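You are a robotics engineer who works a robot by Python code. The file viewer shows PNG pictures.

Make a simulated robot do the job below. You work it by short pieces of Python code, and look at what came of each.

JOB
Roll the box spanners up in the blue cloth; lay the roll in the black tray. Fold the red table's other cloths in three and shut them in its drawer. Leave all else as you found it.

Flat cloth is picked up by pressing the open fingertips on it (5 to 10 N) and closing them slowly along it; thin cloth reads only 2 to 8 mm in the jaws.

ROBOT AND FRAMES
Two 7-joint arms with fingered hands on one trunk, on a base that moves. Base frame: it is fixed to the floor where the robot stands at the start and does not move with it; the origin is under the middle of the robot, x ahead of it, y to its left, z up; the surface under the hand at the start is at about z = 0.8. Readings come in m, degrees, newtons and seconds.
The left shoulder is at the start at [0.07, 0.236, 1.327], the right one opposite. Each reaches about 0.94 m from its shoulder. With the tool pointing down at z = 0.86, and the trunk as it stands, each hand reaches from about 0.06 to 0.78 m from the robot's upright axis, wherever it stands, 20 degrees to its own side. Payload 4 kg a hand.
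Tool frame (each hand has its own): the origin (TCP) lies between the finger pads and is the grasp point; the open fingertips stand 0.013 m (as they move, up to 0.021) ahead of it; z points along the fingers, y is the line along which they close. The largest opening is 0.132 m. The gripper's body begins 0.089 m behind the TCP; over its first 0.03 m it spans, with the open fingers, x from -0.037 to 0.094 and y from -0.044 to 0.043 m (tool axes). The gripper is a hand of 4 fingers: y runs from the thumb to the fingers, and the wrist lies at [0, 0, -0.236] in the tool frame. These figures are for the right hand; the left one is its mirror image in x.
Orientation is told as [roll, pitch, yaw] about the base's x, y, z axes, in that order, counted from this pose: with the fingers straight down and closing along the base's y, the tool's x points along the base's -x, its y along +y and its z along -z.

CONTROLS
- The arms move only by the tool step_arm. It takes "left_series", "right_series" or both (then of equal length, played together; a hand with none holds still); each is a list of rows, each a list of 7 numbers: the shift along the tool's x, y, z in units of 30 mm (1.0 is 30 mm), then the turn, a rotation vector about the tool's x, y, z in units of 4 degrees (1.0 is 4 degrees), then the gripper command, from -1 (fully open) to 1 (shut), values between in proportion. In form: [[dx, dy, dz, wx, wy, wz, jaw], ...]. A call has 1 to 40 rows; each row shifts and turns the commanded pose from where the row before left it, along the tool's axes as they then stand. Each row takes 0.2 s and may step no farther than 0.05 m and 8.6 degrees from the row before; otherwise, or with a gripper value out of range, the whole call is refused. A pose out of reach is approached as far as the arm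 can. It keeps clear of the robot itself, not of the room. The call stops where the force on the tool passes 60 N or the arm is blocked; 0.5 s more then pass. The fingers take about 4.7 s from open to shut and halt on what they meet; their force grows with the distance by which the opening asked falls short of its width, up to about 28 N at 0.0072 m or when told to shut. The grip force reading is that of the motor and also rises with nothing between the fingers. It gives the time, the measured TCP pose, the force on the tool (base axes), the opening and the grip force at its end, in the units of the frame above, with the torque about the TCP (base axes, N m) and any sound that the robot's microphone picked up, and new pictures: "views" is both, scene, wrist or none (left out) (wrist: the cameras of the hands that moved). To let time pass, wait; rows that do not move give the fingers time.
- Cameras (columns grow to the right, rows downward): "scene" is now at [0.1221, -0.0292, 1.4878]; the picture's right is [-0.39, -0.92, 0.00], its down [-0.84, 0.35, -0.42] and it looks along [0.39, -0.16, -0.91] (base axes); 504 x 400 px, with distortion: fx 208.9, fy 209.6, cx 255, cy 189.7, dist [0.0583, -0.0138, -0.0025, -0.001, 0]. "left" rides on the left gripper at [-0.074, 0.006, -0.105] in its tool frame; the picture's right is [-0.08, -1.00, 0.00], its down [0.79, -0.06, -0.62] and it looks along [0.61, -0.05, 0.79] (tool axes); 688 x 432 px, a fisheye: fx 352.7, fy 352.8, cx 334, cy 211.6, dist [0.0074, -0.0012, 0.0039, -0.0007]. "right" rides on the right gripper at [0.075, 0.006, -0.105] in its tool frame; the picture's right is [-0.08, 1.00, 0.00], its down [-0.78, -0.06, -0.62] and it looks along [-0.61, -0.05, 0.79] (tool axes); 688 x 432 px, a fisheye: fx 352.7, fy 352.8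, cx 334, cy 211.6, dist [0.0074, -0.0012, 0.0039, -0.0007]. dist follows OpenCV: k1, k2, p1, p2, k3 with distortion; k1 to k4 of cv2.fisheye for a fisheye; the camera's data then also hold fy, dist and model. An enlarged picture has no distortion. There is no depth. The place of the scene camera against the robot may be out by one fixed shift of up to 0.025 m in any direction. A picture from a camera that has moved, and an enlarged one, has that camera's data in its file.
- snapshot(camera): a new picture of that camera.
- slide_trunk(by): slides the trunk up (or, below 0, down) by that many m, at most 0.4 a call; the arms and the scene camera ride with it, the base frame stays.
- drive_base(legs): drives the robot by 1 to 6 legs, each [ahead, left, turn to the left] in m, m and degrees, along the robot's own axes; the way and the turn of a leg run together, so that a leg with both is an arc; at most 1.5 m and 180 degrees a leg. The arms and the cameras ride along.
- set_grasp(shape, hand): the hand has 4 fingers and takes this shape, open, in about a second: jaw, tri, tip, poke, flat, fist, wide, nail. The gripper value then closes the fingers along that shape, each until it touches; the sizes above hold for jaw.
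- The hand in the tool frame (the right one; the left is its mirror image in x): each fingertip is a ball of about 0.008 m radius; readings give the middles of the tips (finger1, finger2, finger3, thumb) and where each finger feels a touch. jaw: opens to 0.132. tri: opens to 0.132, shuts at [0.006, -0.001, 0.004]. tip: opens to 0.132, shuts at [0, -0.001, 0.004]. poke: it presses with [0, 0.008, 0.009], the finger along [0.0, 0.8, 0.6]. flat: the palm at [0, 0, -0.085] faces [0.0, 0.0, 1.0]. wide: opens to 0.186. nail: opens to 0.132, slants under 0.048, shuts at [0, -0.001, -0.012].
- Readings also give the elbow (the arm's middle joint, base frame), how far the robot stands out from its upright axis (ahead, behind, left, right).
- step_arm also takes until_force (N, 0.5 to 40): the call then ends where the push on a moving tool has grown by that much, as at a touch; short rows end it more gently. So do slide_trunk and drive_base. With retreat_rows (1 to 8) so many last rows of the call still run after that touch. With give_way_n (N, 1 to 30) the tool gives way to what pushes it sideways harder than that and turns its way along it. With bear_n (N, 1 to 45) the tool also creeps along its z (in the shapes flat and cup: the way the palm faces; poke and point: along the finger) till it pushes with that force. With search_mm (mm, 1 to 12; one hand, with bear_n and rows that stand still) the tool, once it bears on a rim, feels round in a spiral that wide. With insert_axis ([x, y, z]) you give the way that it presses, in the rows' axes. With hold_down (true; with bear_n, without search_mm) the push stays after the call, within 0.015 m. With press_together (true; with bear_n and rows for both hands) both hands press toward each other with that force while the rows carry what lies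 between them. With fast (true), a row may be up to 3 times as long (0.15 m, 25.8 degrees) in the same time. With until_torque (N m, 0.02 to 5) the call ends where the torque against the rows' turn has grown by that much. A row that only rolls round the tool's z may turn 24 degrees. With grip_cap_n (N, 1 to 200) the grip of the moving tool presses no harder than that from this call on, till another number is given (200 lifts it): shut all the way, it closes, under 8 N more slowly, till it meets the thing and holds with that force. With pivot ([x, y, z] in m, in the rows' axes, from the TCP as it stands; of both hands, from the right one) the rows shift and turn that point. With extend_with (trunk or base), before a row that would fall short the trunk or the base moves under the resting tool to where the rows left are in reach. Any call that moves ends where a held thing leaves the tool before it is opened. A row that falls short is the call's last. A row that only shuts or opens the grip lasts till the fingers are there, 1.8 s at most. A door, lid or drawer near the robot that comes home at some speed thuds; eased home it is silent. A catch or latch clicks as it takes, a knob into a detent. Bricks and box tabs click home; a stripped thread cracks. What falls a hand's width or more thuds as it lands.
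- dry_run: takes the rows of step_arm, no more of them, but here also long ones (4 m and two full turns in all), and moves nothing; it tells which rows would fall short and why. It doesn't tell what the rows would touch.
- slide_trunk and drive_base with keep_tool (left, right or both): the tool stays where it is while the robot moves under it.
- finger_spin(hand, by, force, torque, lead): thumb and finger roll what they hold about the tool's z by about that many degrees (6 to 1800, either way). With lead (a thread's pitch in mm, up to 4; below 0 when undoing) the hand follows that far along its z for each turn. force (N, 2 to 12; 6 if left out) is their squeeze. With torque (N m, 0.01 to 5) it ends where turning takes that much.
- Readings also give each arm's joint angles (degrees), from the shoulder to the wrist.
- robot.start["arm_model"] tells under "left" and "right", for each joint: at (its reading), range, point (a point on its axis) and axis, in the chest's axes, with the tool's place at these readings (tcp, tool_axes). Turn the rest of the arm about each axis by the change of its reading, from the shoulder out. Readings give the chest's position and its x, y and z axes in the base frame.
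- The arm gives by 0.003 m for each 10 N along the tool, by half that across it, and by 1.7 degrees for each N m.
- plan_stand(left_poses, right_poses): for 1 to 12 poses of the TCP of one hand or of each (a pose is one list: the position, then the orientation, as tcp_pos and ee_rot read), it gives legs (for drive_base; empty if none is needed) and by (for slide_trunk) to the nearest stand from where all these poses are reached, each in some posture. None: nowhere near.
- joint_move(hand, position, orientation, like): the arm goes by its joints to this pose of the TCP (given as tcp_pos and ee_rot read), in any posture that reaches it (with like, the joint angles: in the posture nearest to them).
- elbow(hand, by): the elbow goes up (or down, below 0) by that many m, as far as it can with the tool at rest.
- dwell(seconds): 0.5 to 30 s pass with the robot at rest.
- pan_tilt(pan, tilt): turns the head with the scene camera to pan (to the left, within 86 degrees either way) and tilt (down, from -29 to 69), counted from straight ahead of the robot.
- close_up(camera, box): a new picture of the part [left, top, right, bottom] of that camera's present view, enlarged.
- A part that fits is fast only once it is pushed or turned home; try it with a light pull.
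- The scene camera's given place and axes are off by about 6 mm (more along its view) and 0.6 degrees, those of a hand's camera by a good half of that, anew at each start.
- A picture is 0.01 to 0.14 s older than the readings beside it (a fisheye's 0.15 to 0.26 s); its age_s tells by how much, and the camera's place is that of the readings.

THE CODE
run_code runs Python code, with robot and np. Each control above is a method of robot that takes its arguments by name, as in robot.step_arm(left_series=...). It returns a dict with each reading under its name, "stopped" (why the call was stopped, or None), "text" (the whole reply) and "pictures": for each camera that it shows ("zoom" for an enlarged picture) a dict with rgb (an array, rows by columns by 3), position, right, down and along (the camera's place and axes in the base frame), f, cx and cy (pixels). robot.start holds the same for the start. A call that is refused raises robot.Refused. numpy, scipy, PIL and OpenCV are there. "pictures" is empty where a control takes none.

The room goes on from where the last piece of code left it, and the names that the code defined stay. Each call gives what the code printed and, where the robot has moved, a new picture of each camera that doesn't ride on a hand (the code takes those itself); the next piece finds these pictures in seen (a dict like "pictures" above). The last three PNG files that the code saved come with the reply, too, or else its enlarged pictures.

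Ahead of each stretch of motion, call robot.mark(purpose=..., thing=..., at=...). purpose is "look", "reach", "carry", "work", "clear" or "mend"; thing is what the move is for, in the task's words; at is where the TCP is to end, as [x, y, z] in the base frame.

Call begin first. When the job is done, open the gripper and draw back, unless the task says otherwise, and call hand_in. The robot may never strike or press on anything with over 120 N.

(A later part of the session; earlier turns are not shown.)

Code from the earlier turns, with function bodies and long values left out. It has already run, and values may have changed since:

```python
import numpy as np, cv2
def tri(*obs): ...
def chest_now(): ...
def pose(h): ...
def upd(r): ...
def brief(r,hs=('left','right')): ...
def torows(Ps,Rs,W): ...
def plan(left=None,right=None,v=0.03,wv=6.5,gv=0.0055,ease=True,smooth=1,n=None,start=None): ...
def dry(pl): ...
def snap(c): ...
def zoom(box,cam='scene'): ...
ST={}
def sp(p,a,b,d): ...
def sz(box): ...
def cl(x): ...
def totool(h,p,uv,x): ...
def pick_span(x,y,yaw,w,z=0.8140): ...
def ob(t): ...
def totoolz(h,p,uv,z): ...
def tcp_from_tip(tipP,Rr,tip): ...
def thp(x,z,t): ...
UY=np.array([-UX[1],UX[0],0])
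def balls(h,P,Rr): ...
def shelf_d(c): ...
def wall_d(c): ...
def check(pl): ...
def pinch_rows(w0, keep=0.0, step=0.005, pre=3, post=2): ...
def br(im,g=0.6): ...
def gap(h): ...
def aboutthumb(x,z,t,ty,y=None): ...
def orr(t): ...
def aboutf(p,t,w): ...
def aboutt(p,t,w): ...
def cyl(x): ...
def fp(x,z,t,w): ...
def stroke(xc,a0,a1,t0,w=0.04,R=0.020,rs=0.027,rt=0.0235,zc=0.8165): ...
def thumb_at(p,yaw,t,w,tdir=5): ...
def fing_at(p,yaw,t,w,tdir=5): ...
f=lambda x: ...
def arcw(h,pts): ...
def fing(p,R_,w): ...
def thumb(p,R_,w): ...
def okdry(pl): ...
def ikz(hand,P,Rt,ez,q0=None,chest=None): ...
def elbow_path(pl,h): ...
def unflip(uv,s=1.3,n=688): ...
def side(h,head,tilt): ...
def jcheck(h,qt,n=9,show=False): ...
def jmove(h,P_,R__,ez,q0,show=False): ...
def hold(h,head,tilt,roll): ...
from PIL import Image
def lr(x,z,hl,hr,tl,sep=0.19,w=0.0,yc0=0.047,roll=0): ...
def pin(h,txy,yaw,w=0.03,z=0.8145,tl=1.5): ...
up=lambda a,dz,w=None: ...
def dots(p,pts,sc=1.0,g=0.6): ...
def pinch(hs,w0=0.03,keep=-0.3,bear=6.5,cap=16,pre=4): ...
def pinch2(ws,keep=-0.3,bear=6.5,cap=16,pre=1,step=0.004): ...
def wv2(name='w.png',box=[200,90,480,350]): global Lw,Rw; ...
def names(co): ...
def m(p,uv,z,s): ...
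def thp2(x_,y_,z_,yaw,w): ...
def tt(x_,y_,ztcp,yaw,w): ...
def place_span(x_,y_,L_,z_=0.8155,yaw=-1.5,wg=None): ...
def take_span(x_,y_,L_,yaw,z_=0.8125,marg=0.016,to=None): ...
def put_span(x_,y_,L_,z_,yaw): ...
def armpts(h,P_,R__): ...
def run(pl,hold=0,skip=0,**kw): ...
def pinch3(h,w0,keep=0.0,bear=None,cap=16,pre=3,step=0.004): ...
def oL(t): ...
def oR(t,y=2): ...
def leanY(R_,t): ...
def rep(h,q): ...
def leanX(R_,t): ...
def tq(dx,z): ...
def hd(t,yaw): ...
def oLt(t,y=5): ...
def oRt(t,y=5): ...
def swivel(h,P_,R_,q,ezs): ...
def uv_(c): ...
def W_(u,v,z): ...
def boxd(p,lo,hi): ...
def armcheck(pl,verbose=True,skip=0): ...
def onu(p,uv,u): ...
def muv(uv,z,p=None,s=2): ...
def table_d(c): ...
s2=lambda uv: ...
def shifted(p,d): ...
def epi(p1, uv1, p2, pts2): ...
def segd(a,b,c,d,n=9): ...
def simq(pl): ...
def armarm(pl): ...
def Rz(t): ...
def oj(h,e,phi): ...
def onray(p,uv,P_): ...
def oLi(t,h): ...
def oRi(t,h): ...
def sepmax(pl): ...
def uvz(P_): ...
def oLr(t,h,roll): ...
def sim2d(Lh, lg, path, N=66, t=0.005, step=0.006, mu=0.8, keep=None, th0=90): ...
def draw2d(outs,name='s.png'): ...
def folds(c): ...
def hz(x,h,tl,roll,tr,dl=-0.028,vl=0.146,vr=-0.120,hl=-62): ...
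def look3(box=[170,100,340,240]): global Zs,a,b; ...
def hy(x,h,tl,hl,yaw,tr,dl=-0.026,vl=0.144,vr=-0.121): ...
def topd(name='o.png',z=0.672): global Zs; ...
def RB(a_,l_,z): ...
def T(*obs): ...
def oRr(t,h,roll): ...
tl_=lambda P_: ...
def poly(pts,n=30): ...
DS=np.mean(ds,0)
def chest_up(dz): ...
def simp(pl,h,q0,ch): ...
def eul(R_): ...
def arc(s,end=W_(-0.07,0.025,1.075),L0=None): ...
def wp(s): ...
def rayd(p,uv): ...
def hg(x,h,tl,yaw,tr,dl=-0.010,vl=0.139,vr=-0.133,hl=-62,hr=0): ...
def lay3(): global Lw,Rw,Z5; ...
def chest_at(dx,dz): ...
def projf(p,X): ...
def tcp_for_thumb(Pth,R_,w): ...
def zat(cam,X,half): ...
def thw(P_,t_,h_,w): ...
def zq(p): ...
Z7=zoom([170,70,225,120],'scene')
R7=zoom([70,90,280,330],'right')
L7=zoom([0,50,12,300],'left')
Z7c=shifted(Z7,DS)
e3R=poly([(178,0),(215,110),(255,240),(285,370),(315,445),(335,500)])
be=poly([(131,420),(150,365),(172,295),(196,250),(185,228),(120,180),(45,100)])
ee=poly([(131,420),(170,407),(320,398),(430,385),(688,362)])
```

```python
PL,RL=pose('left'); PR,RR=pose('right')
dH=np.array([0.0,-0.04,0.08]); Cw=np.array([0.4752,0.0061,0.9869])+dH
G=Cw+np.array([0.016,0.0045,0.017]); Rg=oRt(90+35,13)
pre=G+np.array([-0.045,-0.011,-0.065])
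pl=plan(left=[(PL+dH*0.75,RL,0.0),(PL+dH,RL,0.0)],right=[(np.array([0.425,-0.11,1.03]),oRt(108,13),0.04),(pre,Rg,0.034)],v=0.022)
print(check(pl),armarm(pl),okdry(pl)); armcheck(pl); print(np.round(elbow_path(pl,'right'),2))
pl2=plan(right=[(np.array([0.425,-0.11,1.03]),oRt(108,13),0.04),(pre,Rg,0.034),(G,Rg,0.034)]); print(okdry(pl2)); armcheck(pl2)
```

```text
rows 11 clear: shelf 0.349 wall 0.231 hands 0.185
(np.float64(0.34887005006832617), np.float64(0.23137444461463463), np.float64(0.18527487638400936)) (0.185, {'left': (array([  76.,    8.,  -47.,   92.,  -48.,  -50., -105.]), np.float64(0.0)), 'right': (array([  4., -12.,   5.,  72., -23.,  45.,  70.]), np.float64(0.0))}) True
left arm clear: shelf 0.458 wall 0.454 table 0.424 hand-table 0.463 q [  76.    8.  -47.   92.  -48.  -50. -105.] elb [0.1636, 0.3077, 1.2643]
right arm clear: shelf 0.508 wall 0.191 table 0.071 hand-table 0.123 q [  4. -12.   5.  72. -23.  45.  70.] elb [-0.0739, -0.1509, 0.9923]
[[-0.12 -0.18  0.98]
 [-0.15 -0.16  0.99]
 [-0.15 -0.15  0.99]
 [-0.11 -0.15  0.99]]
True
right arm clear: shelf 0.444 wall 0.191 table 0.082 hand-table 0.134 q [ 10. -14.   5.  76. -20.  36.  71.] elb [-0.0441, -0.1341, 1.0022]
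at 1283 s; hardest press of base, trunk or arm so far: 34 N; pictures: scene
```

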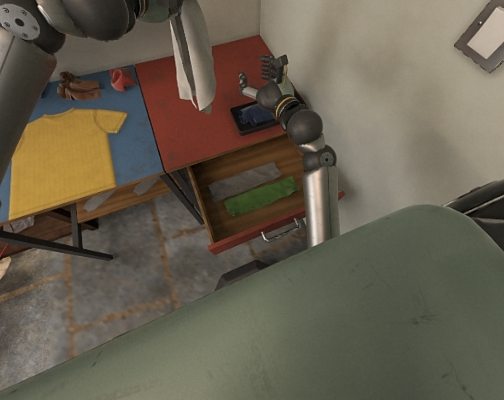

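```python
robot.mark(purpose='reach',thing='white cloth',at=G.tolist())
r=run(pl,hold=3); brief(r); r=robot.dwell(seconds=1.5); upd(r)
L7=zoom([0,50,12,300],'left'); R7=zoom([190,0,470,280],'right')
Image.fromarray(np.hstack([(L7['rgb']*0.9).astype(np.uint8),br(R7['rgb'])])).save('w.png')
Z7=zat('scene',Cw,32); Image.fromarray(br(Z7['rgb'])).resize((1008,792)).save('z.png')
```

```text
rows 11 clear: shelf 0.349 wall 0.231 hands 0.185
left arm clear: shelf 0.458 wall 0.454 table 0.424 hand-table 0.463 q [  76.    8.  -47.   92.  -48.  -50. -105.] elb [0.1636, 0.3077, 1.2643]
right arm clear: shelf 0.508 wall 0.191 table 0.071 hand-table 0.123 q [  4. -12.   5.  72. -23.  45.  70.] elb [-0.0739, -0.1509, 0.9923]
t 1285.7 stopped: None
left p [0.4992, -0.0638, 1.3698] rot [-75.5, -11.8, 59.2] F [-2.4, -2.2, -1.9] w 0.0 gf 17.4 elb [0.1632, 0.31, 1.2659] q [75.9, 8.9, -47.2, 93.1, -48.6, -50.5, -104.2]
right p [0.4456, -0.0402, 1.0188] rot [-179.7, 55.4, 13.1] F [2.8, -1.2, -3.8] w 0.0338 gf 0.0 elb [-0.0811, -0.16, 0.9901] q [3.2, -10.1, 0.5, 74.0, -16.1, 45.4, 74.0]
  | left_mean force: [-2.41, -2.15, -1.8]
  | right_mean force: [2.87, -1.17, -4.07]
  | left joints allow a turn about the tool's z of: [140.0, -120.0]
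  | right joints allow a turn about the tool's z of: [0.0, -310.0]
  | hardest press of base, trunk or arm so far: 34 N
  | stops so far: 2
at 1288 s; hardest press of base, trunk or arm so far: 34 N; pictures: scene, w.png, z.png
```

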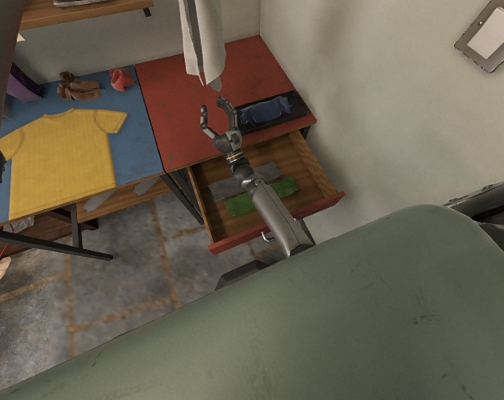

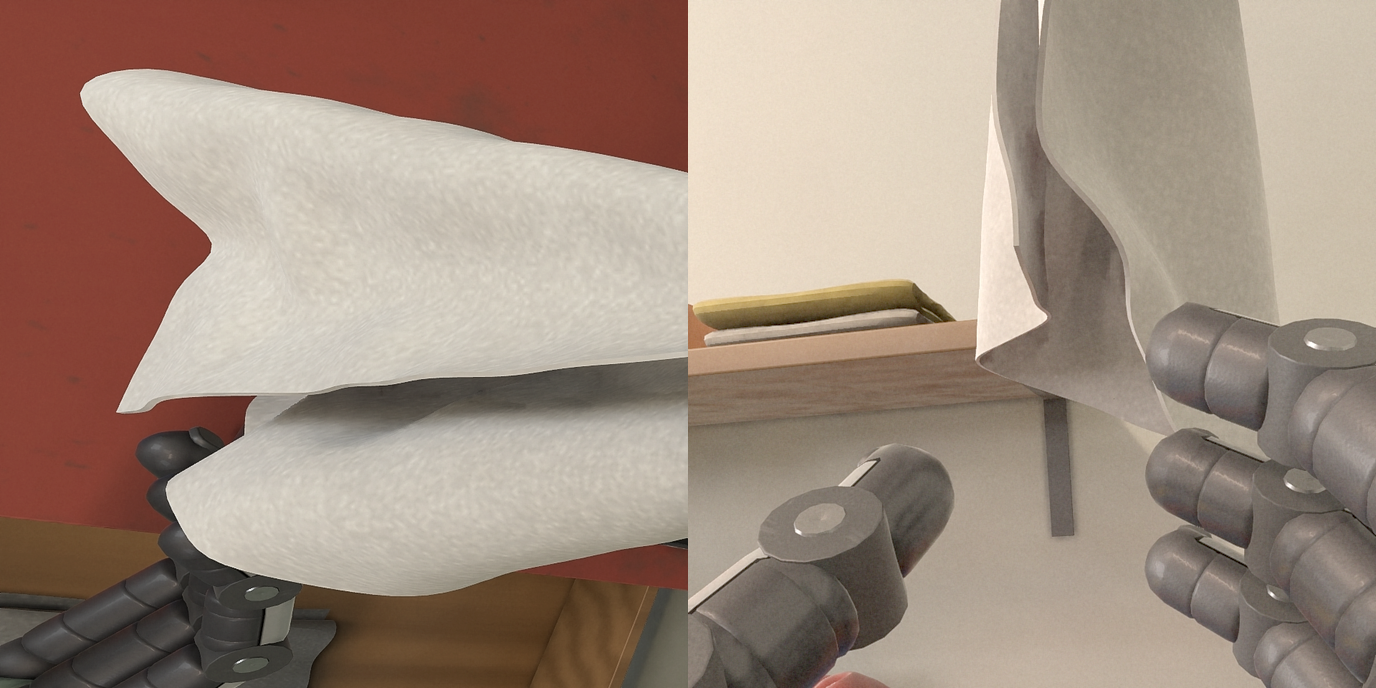

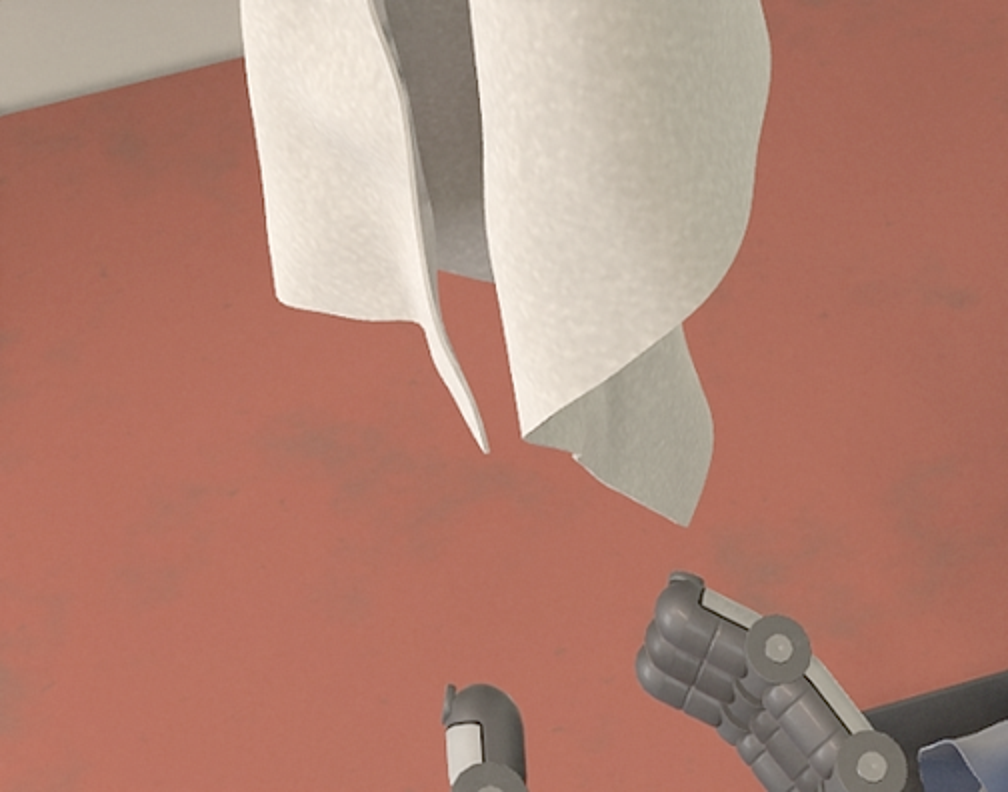

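```python
PL,RL=pose('left'); PR,RR=pose('right')
CL,e=tri((L7,(117,412)),(R7,(1017-688,246))); print('left corner',CL,e,np.round((CL-PR)@RR,3),np.linalg.norm(CL-PL))
CR,e=tri((L7,(167,487)),(R7,(1039-688,135))); print('right corner',CR,e,np.round((CR-PR)@RR,3),np.linalg.norm(CR-PL))
Z7c=shifted(Z7,DS)
print(tri((Z7c,(243.5,226)),(R7,(1017-688,246))),tri((Z7c,(262,218.5)),(R7,(1039-688,135))))
rb=poly([(351,135),(362,160),(400,200),(432,245),(440,320),(470,390)])
for p in [(560,412),(620,370),(680,325),(730,265)]: print('R bottom',p,epi(Z7c,(p[0]/2,p[1]/2),R7,rb))
lb=poly([(329,246),(340,290),(358,317),(330,338),(290,360)])
for p in [(462,410),(435,355),(420,322),(350,318)]: print('L bottom',p,epi(Z7c,(p[0]/2,p[1]/2),R7,lb))
Lw_=[(np.array([0.45,0.0,1.25]),oLr(72,-28,50),0),(W_(-0.05,0.15,1.15),oLr(64,-28,120),0),(W_(-0.05,0.15,1.02),oLr(55,-25,180),0),(W_(-0.16,0.15,0.88),oLr(48,-25,180),0),(W_(-0.05,0.15,0.77),oLr(42,-25,180),0),(W_(-0.14,0.15,0.70),oLr(38,-25,180),0)]
pl=plan(left=Lw_,v=0.045,wv=8.4); o=simp(pl,'left',ST['left_joint angles'],chest_now())
for x in o[::4]+[o[-1]]: print(x)
print(dry(pl)[:300]) if len(pl['left'][0])<=41 else print(len(pl['left'][0]))
```

```text
left corner [ 0.4753 -0.0293  1.0736] [0.0018052223093044163, 0.0018052223093043209] [ 0.027 -0.004  0.057] 0.2989427513641934
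right corner [ 0.4584 -0.0403  1.0876] [0.0015198660716005392, 0.0015198660716006212] [0.05  0.003 0.049] 0.2858629354616693
(array([ 0.4711, -0.0314,  1.0723]), [0.0009347160833138779, 0.0009347160833138271]) (array([ 0.4557, -0.0407,  1.0864]), [0.0017593567706510919, 0.0017593567706510904])
R bottom (560, 412) ([0.4712, -0.0489, 1.0782], 0.0, array([404., 206.]))
R bottom (620, 370) ([0.4835, -0.0589, 1.0746], 0.0065, array([432., 245.]))
R bottom (680, 325) ([0.487, -0.0667, 1.0777], 0.015, array([432., 245.]))
R bottom (730, 265) ([0.494, -0.0735, 1.0823], 0.0231, array([432., 245.]))
L bottom (462, 410) ([0.4992, -0.0278, 1.0622], 0.0, array([348., 325.]))
L bottom (435, 355) ([0.5012, -0.025, 1.076], 0.0, array([336., 273.]))
L bottom (420, 322) ([0.5194, -0.0237, 1.0717], 0.0, array([351., 307.]))
L bottom (350, 318) ([0.5345, -0.0078, 1.0653], 0.0, array([316., 346.]))
(array([  76.,    9.,  -47.,   92.,  -48.,  -50., -105.]), 0.0, array([0.164, 0.31 , 1.265]), 0.471)
(array([ 63.,   9., -39., 101., -50., -56., -86.]), 0.0, array([0.141, 0.313, 1.194]), 0.477)
(array([ 47.,   8., -29., 109., -51., -59., -66.]), 0.0, array([0.094, 0.304, 1.113]), 0.472)
(array([ 34.,   0., -22., 114., -51., -67., -48.]), 0.0, array([0.044, 0.256, 1.056]), 0.429)
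(array([ 20., -10., -15., 119., -47., -72., -34.]), 0.0, array([-0.019,  0.194,  1.02 ]), 0.373)
(array([ 13.,  -5., -23., 119., -23., -71., -21.]), 0.0, array([-0.062,  0.211,  1.001]), 0.395)
(array([  7.,  -8., -25., 114.,  -5., -68.,  -9.]), 0.0, array([-0.095,  0.191,  0.994]), 0.378)
(array([ -6.,  -0., -34., 114.,   8., -59.,  -8.]), 0.0, array([-0.179,  0.224,  0.981]), 0.419)
(array([  3.,  -5., -27.,  87.,  -1., -48.,  -4.]), 0.0, array([-0.124,  0.205,  0.986]), 0.395)
(array([ -2.,  -4., -31.,  79.,   4., -41.,  -6.]), 0.0, array([-0.153,  0.207,  0.983]), 0.399)
(array([ -2.,  -4., -31.,  79.,   4., -41.,  -6.]), 0.0, array([-0.153,  0.207,  0.983]), 0.399)
left hand would fall short: row 32, 33 (row 32: the arm would meet the other arm; short by 0.028 m and 1.0 degrees; another posture of the arm reaches the last pose; with extend_with the robot looks for a place from which the rows are in reach)
left fingertips at the last pose, as now bent (base fra
at 1288 s; hardest press of base, trunk or arm so far: 34 N; pictures: scene
```

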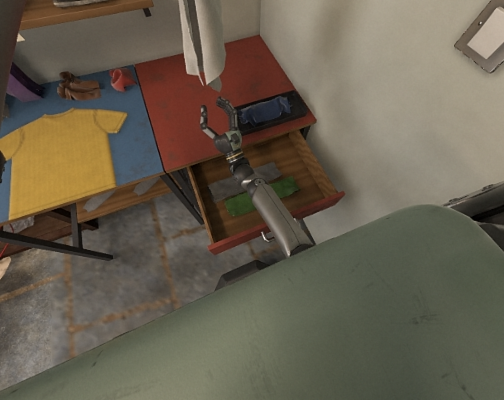

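```python
G=np.array([0.489,-0.0255,1.089]); Rg=oRt(125,9)
pl=plan(right=[(np.array([0.478,-0.027,1.038]),Rg,0.022),(G,Rg,0.022)],v=0.014)
r=run(pl,hold=2); brief(r,('right',))
L7=zoom([0,50,12,300],'left'); R7=zoom([220,80,460,320],'right')
Image.fromarray(np.hstack([(L7['rgb']*0.9).astype(np.uint8),br(R7['rgb'])])).save('w.png')
Z7=zat('scene',G,26); Image.fromarray(br(Z7['rgb'])).resize((1008,792)).save('z.png')
```

```text
rows 9 clear: shelf 0.324 wall 0.359 hands 0.242
right arm clear: shelf 0.444 wall 0.298 table 0.072 hand-table 0.124 q [  9. -14.   1.  77. -12.  37.  72.] elb [-0.0497, -0.1301, 1.0022]
t 1290.5 stopped: None
right p [0.4892, -0.0256, 1.0896] rot [179.9, 54.9, 9.2] F [2.8, -1.1, -4.2] w 0.023 gf 0.1 elb [-0.0472, -0.163, 0.9958] q [8.9, -8.0, -10.1, 78.4, 3.5, 37.3, 82.4]
  | left_mean force: [-2.33, -2.27, -1.66]
  | right_mean force: [2.88, -1.09, -4.13]
  | right joints allow a turn about the tool's z of: [0.0, -310.0]
  | hardest press of base, trunk or arm so far: 34 N
  | stops so far: 2
at 1292 s; hardest press of base, trunk or arm so far: 34 N; pictures: scene, w.png, z.png
```

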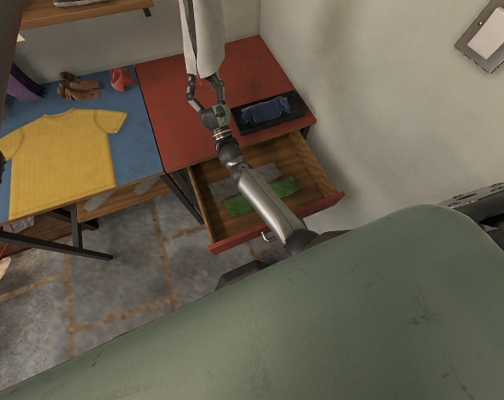

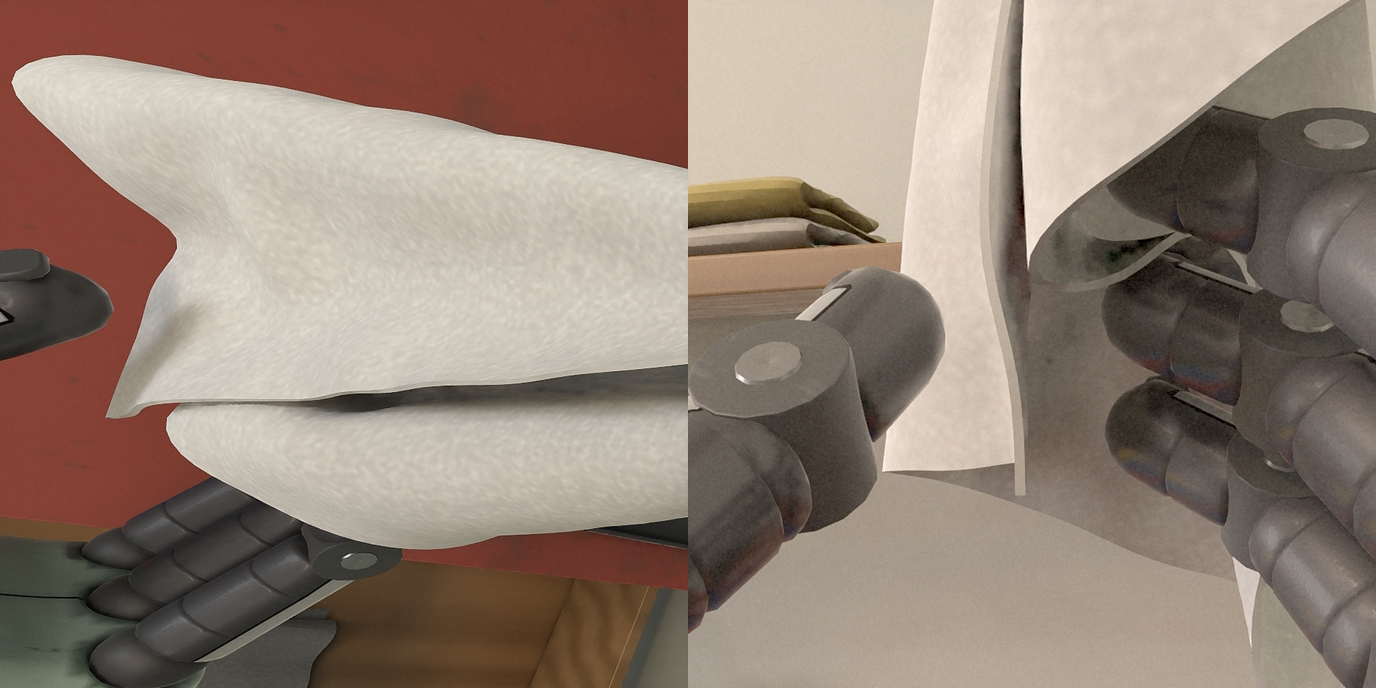

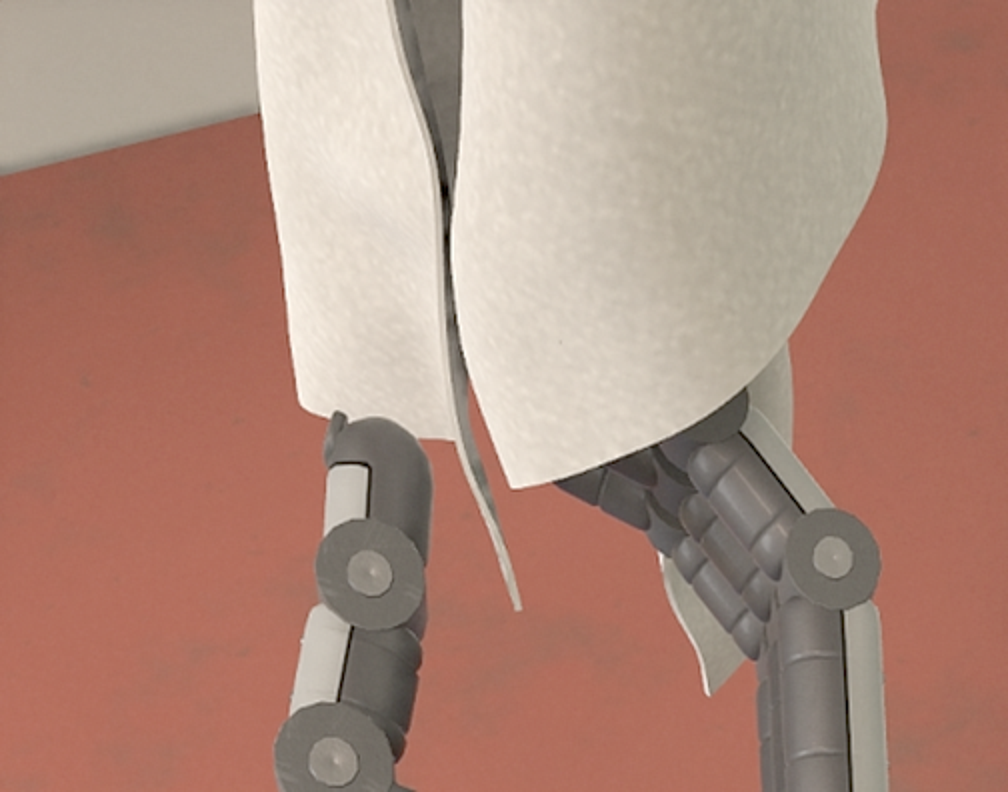

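```python
PR,RR=pose('right')
CL,e=tri((L7,(107,416)),(R7,(332,494))); print(CL,e,np.round((CL-PR)@RR,4), 'pinch minus corner',np.round(PR+RR@np.array([0,0,0.005])-CL,4))
Z7c=shifted(Z7,DS); X,e=tri((Z7c,(256,244)),(R7,(343,268))); print(X,e,np.round((X-PR)@RR,4))
for p in [(350,285),(400,290),(440,275),(490,235)]:
    o,d=rayd(R7,p); print(p,[np.round((o+d*s-PR)@RR,3).tolist() for s in (0.105,0.115,0.125)])
```

```text
[ 0.4737 -0.0281  1.0707] [0.0009909978968586622, 0.0009909978968586546] [-0.0065 -0.     -0.0237] pinch minus corner [0.0195 0.0032 0.0218]
[ 0.471  -0.03    1.0976] [0.002765894302226597, 0.0027658943022266045] [ 0.0173  0.0014 -0.0107]
(350, 285) [[0.019, 0.005, -0.016], [0.013, 0.005, -0.007], [0.008, 0.005, 0.001]]
(400, 290) [[0.018, 0.01, -0.016], [0.013, 0.011, -0.008], [0.007, 0.011, 0.001]]
(440, 275) [[0.019, 0.015, -0.016], [0.014, 0.016, -0.007], [0.009, 0.017, 0.001]]
(490, 235) [[0.023, 0.021, -0.014], [0.018, 0.022, -0.006], [0.013, 0.023, 0.003]]
at 1292 s; hardest press of base, trunk or arm so far: 34 N; pictures: none, as the robot has not moved
```

```python
G=PR+np.array([0.001,-0.001,-0.004])
r=run(plan(right=[(G,RR,0.02),(G,RR,0.0)]),hold=4,grip_cap_n=18); brief(r,('right',)); print(gap('right'))
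L7=zoom([0,50,12,300],'left'); R7=zoom([220,80,460,320],'right')
Image.fromarray(np.hstack([(L7['rgb']*0.9).astype(np.uint8),br(R7['rgb'])])).save('w.png')
Z7=zat('scene',G,26); Image.fromarray(br(Z7['rgb'])).resize((1008,792)).save('z.png')
```

```text
rows 6 clear: shelf 0.324 wall 0.380 hands 0.241
right arm clear: shelf 0.443 wall 0.292 table 0.141 hand-table 0.152 q [ 10.  -8. -10.  77.   3.  38.  83.] elb [-0.0418, -0.1624, 0.9967]
t 1296.1 stopped: None
right p [0.4906, -0.0259, 1.0849] rot [179.9, 54.9, 9.2] F [3.1, -1.3, -3.7] w 0.0007 gf 17.9 elb [-0.045, -0.163, 0.9959] q [9.2, -8.0, -9.9, 77.3, 3.5, 38.1, 82.5]
  | left_mean force: [-2.34, -2.28, -1.82]
  | right_mean force: [3.08, -1.22, -3.81]
  | right joints allow a turn about the tool's z of: [10.0, -310.0]
  | hardest press of base, trunk or arm so far: 34 N
  | stops so far: 2
0.0166
at 1296 s; hardest press of base, trunk or arm so far: 34 N; pictures: scene, w.png, z.png
```

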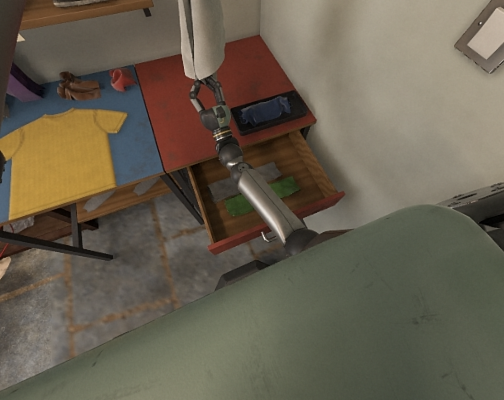

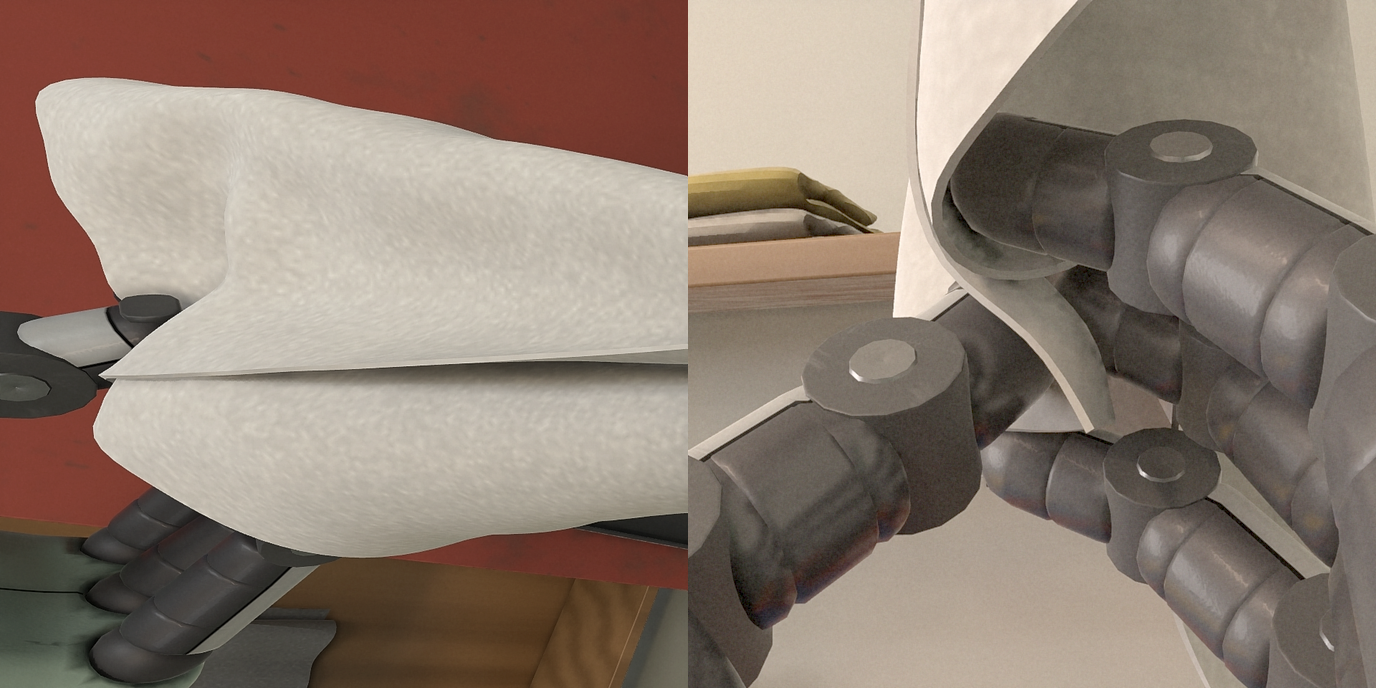

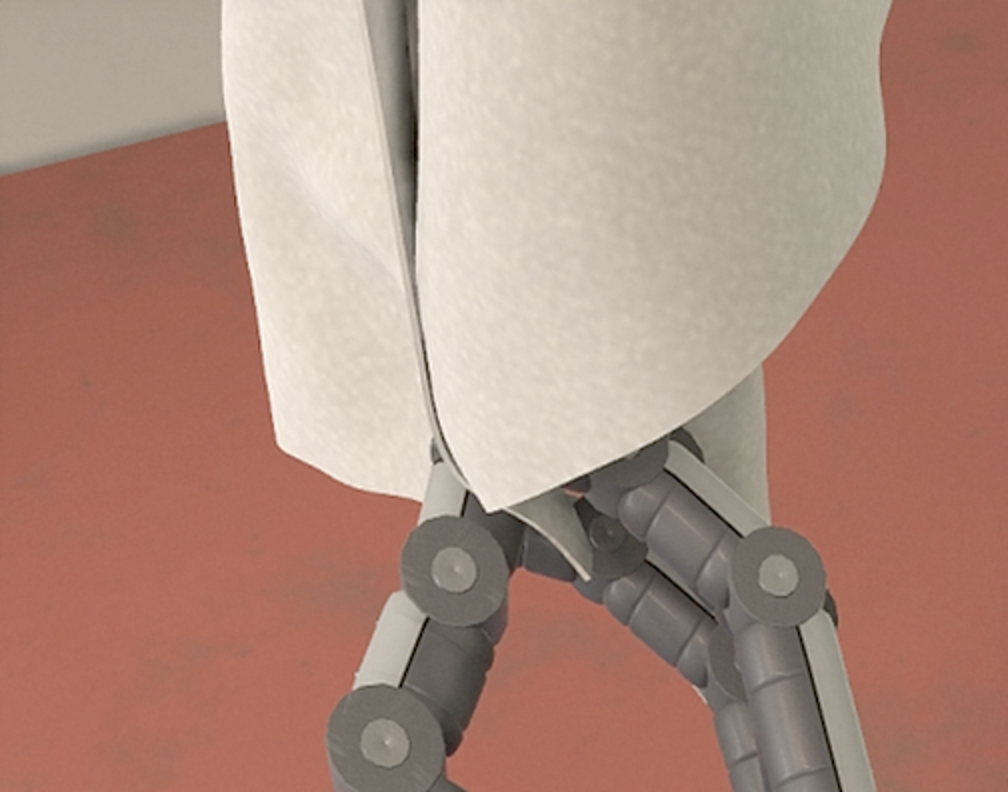

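```python
PL,RL=pose('left'); PR,RR=pose('right'); print(np.linalg.norm(PL-PR))
END=W_(-0.075,0.035,1.125)
def arcw(s):
    mid=(PL+PR)/2*(1-s)+END*s
    d0=(PL-PR)/np.linalg.norm(PL-PR); d1=UY
    om=np.arccos(d0@d1); d=(np.sin((1-s)*om)*d0+np.sin(s*om)*d1)/np.sin(om)
    L_=np.linalg.norm(PL-PR)*(1-s)+0.275*s-0.012*np.sin(np.pi*s)
    return mid+d*L_/2,mid-d*L_/2
def wpw(s):
    l_,r_=arcw(s); return (l_,oLr(76-18*s,-28+8*s,-12+192*s),0.0),(r_,oRr(125-67*s**0.8,9-4*s,-90*s),0.0)
WP={s:wpw(s) for s in (0.17,0.34,0.5,0.67,0.84,1.0)}
ks=list(WP)
pl=plan(left=[WP[s][0] for s in ks],right=[WP[s][1] for s in ks],v=0.03,wv=7.5)
print(check(pl),armarm(pl),sepmax(pl),okdry(pl)); armcheck(pl); print(np.round(np.hstack([elbow_path(pl,'right'),elbow_path(pl,'left')]),2))
```

```text
0.28723107422422106
rows 29 clear: shelf 0.323 wall 0.182 hands 0.126
(np.float64(0.32310721393052505), np.float64(0.18207866967156328), np.float64(0.12619471751589117)) (0.126, {'left': (array([ 47.,  17., -43., 121., -82., -68., 117.]), np.float64(0.0001)), 'right': (array([ 17.,  47.,   1., 135., -82., -56., 114.]), np.float64(0.0001))}) 0.28723107422422106 True
left arm clear: shelf 0.500 wall 0.455 table 0.336 hand-table 0.326 q [ 47.  17. -43. 121. -82. -68. 117.] elb [0.0796, 0.353, 1.1149]
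right arm clear: shelf 0.443 wall -0.021 table 0.140 hand-table 0.151 q [ 17.  48.   0. 135. -80. -56. 114.] elb [0.0024, -0.4721, 1.1186]
[[-0.04 -0.16  1.    0.16  0.31  1.27]
 [-0.07 -0.18  0.99  0.16  0.3   1.24]
 [-0.09 -0.2   0.98  0.15  0.28  1.2 ]
 [-0.11 -0.23  0.98  0.13  0.25  1.16]
 [-0.12 -0.25  0.98  0.13  0.24  1.15]
 [-0.13 -0.28  0.99  0.13  0.31  1.17]
 [-0.12 -0.32  0.99  0.13  0.34  1.18]
 [-0.11 -0.36  1.01  0.12  0.36  1.17]
 [-0.09 -0.39  1.03  0.11  0.36  1.16]
 [-0.03 -0.46  1.09  0.09  0.36  1.13]]
at 1296 s; hardest press of base, trunk or arm so far: 34 N; pictures: scene
```

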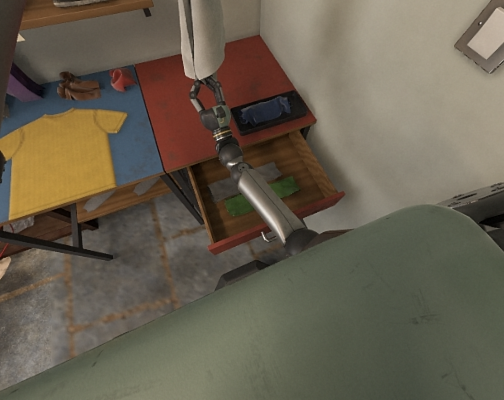

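```python
ks=[0.17,0.34,0.5,0.67]
pl=plan(left=[WP[s][0] for s in ks],right=[WP[s][1] for s in ks],v=0.025,wv=6)
robot.mark(purpose='carry',thing='white cloth',at=W_(-0.06,-0.105,1.03).tolist())
r=run(pl,hold=2); brief(r); print(gap('left'),gap('right'))
look3([140,10,310,150])
```

```text
rows 24 clear: shelf 0.323 wall 0.221 hands 0.157
left arm clear: shelf 0.500 wall 0.455 table 0.228 hand-table 0.416 q [ 25. -21. -10. 120. -38. -87. -42.] elb [0.0048, 0.1296, 1.052]
right arm clear: shelf 0.443 wall 0.121 table 0.140 hand-table 0.151 q [ -7.  20.  -3. 128.   1. -44.  49.] elb [-0.1189, -0.3418, 1.0016]
t 1301.8 stopped: None
left p [0.4013, 0.0244, 1.2306] rot [42.9, 53.4, -153.7] F [-2.2, -2.1, -1.7] w 0.0 gf 18.0 elb [0.1218, 0.3581, 1.1839] q [60.4, 17.2, -40.6, 116.7, -81.7, -59.0, 53.1]
right p [0.42, -0.2026, 1.0869] rot [74.4, 29.0, -91.2] F [0.7, -0.1, -1.0] w 0.0 gf 17.9 elb [-0.121, -0.348, 1.0031] q [-7.1, 21.0, -3.6, 128.4, 1.2, -44.1, 50.1]
  | left_mean force: [-2.25, -2.03, -1.68]
  | right_mean force: [0.64, -0.21, -0.94]
  | left joints allow a turn about the tool's z of: [270.0, -120.0]
  | right joints allow a turn about the tool's z of: [120.0, -250.0]
  | hardest press of base, trunk or arm so far: 34 N
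  | stops so far: 2
0.0164 0.0153
at 1302 s; hardest press of base, trunk or arm so far: 34 N; pictures: scene, w.png, z.png
```

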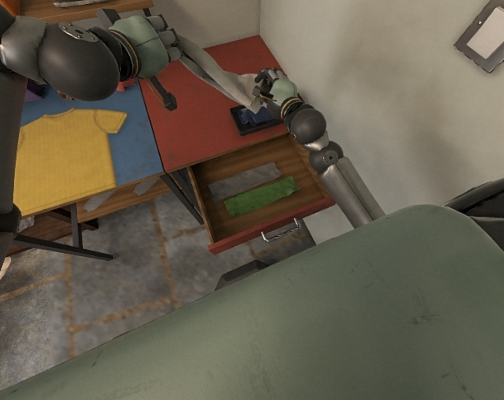

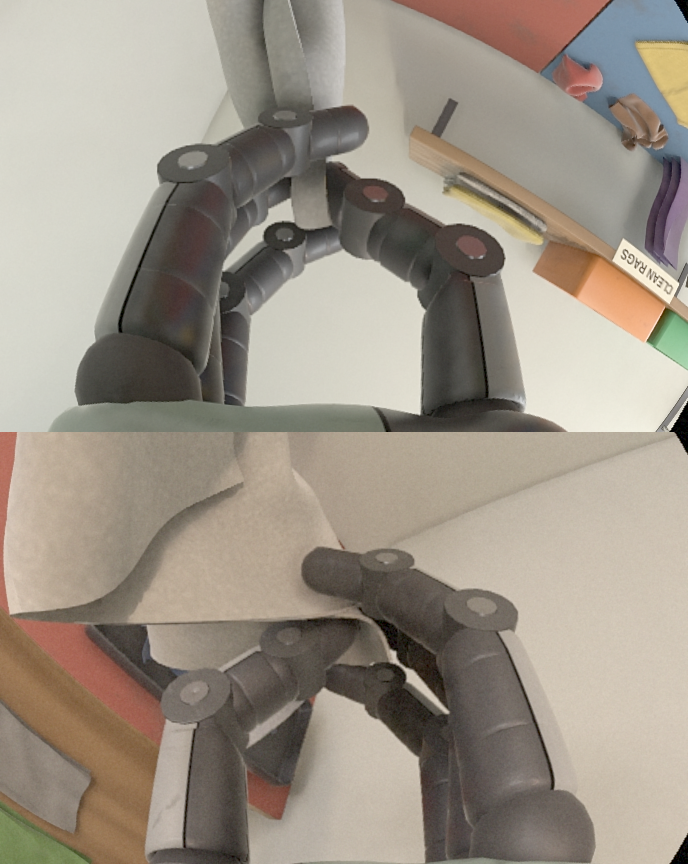

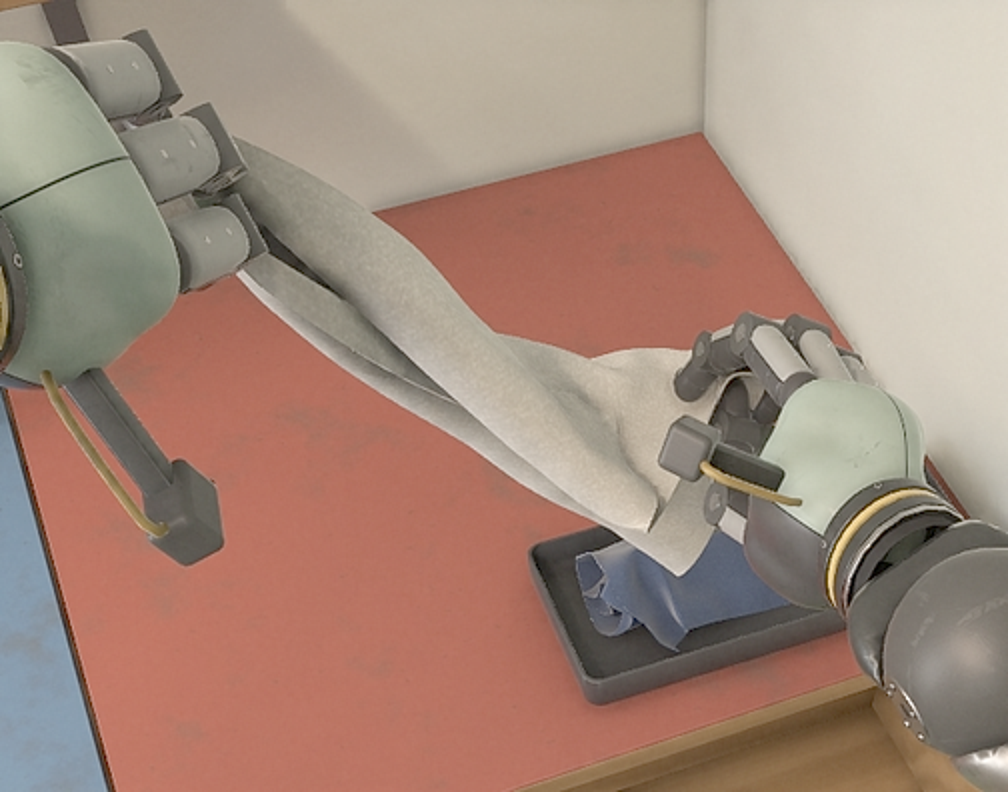

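```python
R8=zoom([0,0,480,300],'right'); L8=zoom([120,0,460,20],'left')
Image.fromarray(np.hstack([br(L8['rgb']),br(R8['rgb'])])).save('w.png')
Z8=zoom([215,55,285,120],'scene'); Image.fromarray(br(Z8['rgb'])).resize((1008,792)).save('z.png')
R9=zoom([280,130,430,280],'right'); Image.fromarray(br(R9['rgb'])).save('r.png')
```

```text
at 1302 s; hardest press of base, trunk or arm so far: 34 N; pictures: w.png, z.png, r.png
```

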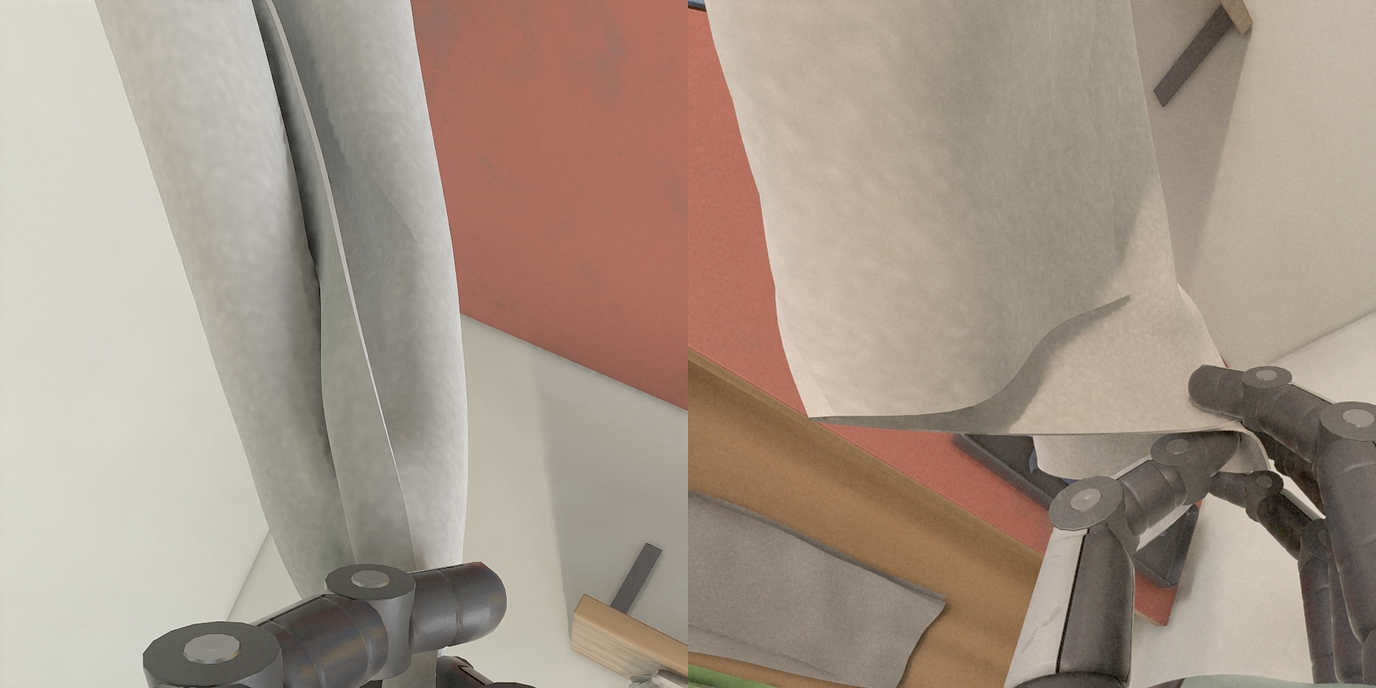

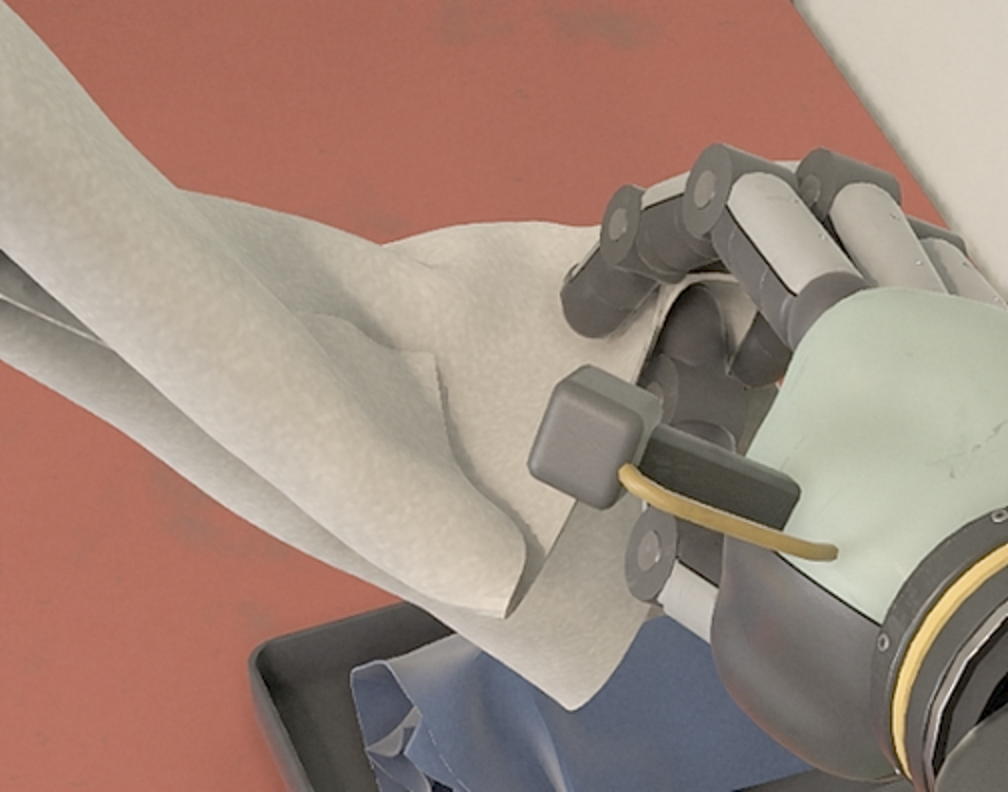

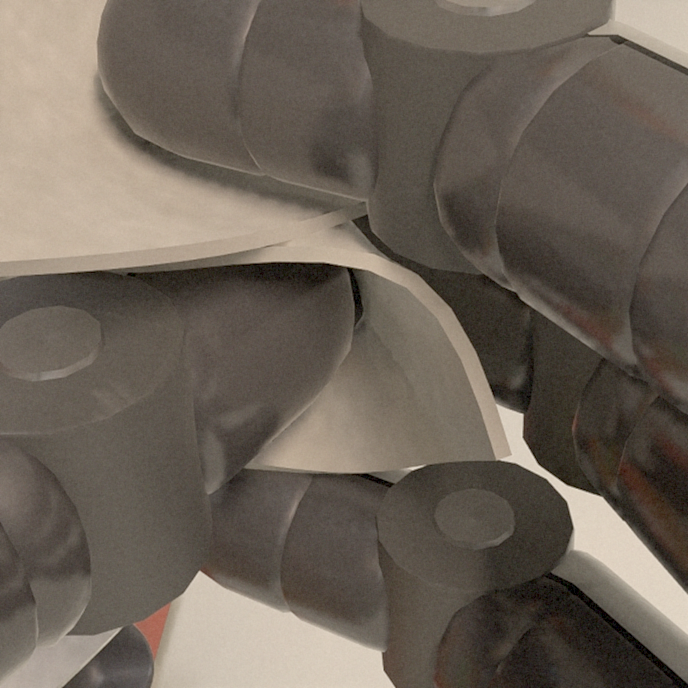

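```python
PL,RL=pose('left'); PR,RR=pose('right'); print(uvz(PL),uvz(PR))
Lp=[(W_(-0.06,0.175,1.15),oLr(64,-24,150),0.0),(W_(-0.07,0.172,1.075),oLr(54,-24,176),0.0)]
Rp=[(W_(-0.06,-0.085,1.085),oRr(66,3,-76),0.0),(W_(-0.07,-0.10,1.075),oRr(52,0,-90),0.0)]
pl=plan(left=Lp,right=Rp,v=0.025,wv=6)
print(check(pl),armarm(pl),sepmax(pl),okdry(pl)); armcheck(pl); print(np.round(np.hstack([elbow_path(pl,'right'),elbow_path(pl,'left')]),2))
```

```text
[-0.03   0.164  1.231] [-0.033 -0.063  1.087]
rows 13 clear: shelf 0.416 wall 0.192 hands 0.127
(np.float64(0.4164694731944453), np.float64(0.19207263547594633), np.float64(0.12658994418717318)) (0.127, {'left': (array([ 31.,  13., -33., 118., -66., -68.,  80.]), np.float64(0.0)), 'right': (array([ 23.,  49., -13., 129., -83., -61., 124.]), np.float64(0.0002))}) 0.272 True
left arm clear: shelf 0.530 wall 0.502 table 0.305 hand-table 0.278 q [ 32.  14. -33. 118. -66. -68.  80.] elb [0.0201, 0.3288, 1.0524]
right arm clear: shelf 0.580 wall -0.019 table 0.224 hand-table 0.266 q [ 23.  49. -13. 129. -83. -61. 124.] elb [0.0227, -0.4683, 1.1269]
[[-0.12 -0.35  1.    0.12  0.36  1.18]
 [-0.11 -0.37  1.01  0.1   0.36  1.15]
 [-0.11 -0.38  1.02  0.06  0.38  1.11]
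 [-0.07 -0.34  1.01  0.04  0.36  1.08]
 [-0.03 -0.13  1.01  0.02  0.33  1.06]]
at 1302 s; hardest press of base, trunk or arm so far: 34 N; pictures: scene
```

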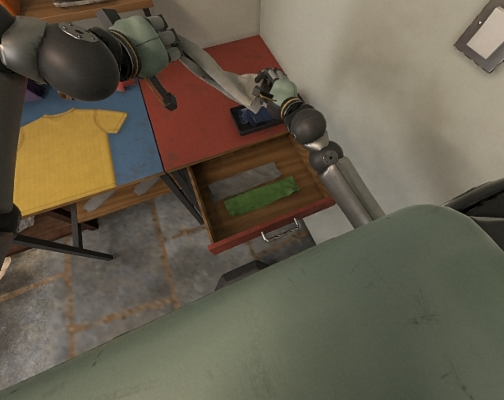

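```python
r=robot.slide_trunk(by=0.07,keep_tool='both'); upd(r); brief(r); print(chest_now()[0])
pl=plan(left=Lp,right=Rp,v=0.025,wv=6)
print(check(pl),armarm(pl),sepmax(pl),okdry(pl)); armcheck(pl); print(np.round(np.hstack([elbow_path(pl,'right'),elbow_path(pl,'left')]),2))
```

```text
t 1304.2 stopped: None
left p [0.4018, 0.025, 1.2302] rot [42.7, 53.4, -153.8] F [-2.5, -1.9, -1.8] w 0.0 gf 18.1 elb [0.0769, 0.39, 1.2068] q [50.3, 23.9, -47.1, 118.4, -53.7, -61.0, 30.1]
right p [0.4194, -0.2015, 1.0858] rot [74.4, 29.1, -91.3] F [0.7, -0.3, -1.1] w 0.0 gf 17.7 elb [-0.1461, -0.338, 1.0701] q [-11.3, 18.9, -5.9, 120.7, 5.7, -32.5, 45.9]
  | hardest press of base, trunk or arm so far: 34 N
  | stops so far: 2
[-0.2148  0.0015  1.3986]
rows 13 clear: shelf 0.416 wall 0.192 hands 0.127
(np.float64(0.41585173608882964), np.float64(0.19207263547594633), np.float64(0.12658994418717318)) (0.127, {'left': (array([ 24.,  21., -43., 116., -28., -62.,  50.]), np.float64(0.0)), 'right': (array([ -3.,  21.,   6., 126., -35., -68.,  50.]), np.float64(0.0))}) 0.272 True
left arm clear: shelf 0.530 wall 0.502 table 0.362 hand-table 0.278 q [ 24.  21. -43. 116. -28. -62.  50.] elb [-0.0298, 0.3631, 1.1045]
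right arm clear: shelf 0.580 wall 0.082 table 0.273 hand-table 0.265 q [ -3.  20.   7. 127. -34. -68.  48.] elb [-0.0993, -0.3442, 1.0719]
[[-0.14 -0.34  1.07  0.08  0.39  1.21]
 [-0.14 -0.35  1.07  0.05  0.4   1.18]
 [-0.14 -0.37  1.08  0.02  0.41  1.16]
 [-0.12 -0.38  1.09 -0.01  0.4   1.13]
 [-0.1  -0.35  1.07 -0.03  0.37  1.11]]
at 1304 s; hardest press of base, trunk or arm so far: 34 N; pictures: scene
```

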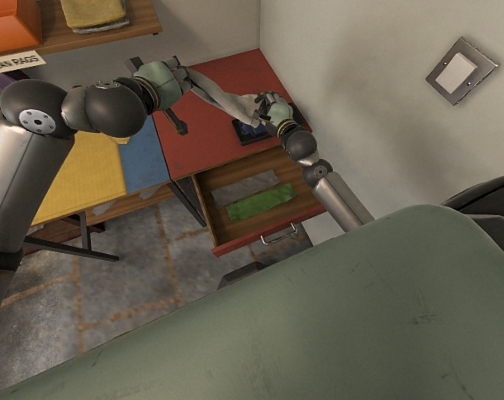

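```python
r=run(pl,hold=3); brief(r); print(gap('left'),gap('right'))
look3([170,70,320,190])
```

```text
rows 13 clear: shelf 0.416 wall 0.192 hands 0.127
left arm clear: shelf 0.530 wall 0.502 table 0.362 hand-table 0.278 q [ 24.  21. -43. 116. -28. -62.  50.] elb [-0.0298, 0.3631, 1.1045]
right arm clear: shelf 0.580 wall 0.082 table 0.273 hand-table 0.265 q [ -3.  20.   7. 127. -34. -68.  48.] elb [-0.0993, -0.3442, 1.0719]
t 1307.6 stopped: None
left p [0.3599, 0.0281, 1.0757] rot [53.7, 3.4, -116.5] F [-2.2, -1.5, -2.0] w 0.0 gf 17.6 elb [-0.0311, 0.3639, 1.105] q [23.7, 21.1, -42.9, 116.1, -28.3, -62.7, 50.6]
right p [0.3868, -0.2435, 1.0757] rot [52.2, -0.1, -90.1] F [0.2, 0.1, 0.3] w 0.0 gf 18.2 elb [-0.099, -0.36, 1.079] q [-3.6, 22.8, 5.4, 127.0, -34.4, -67.6, 51.8]
  | left_mean force: [-2.19, -1.57, -1.89]
  | right_mean force: [0.1, 0.0, 0.16]
  | left joints allow a turn about the tool's z of: [320.0, -100.0]
  | right joints allow a turn about the tool's z of: [100.0, -280.0]
  | hardest press of base, trunk or arm so far: 34 N
  | stops so far: 2
0.0175 0.0167
at 1308 s; hardest press of base, trunk or arm so far: 34 N; pictures: scene, w.png, z.png
```

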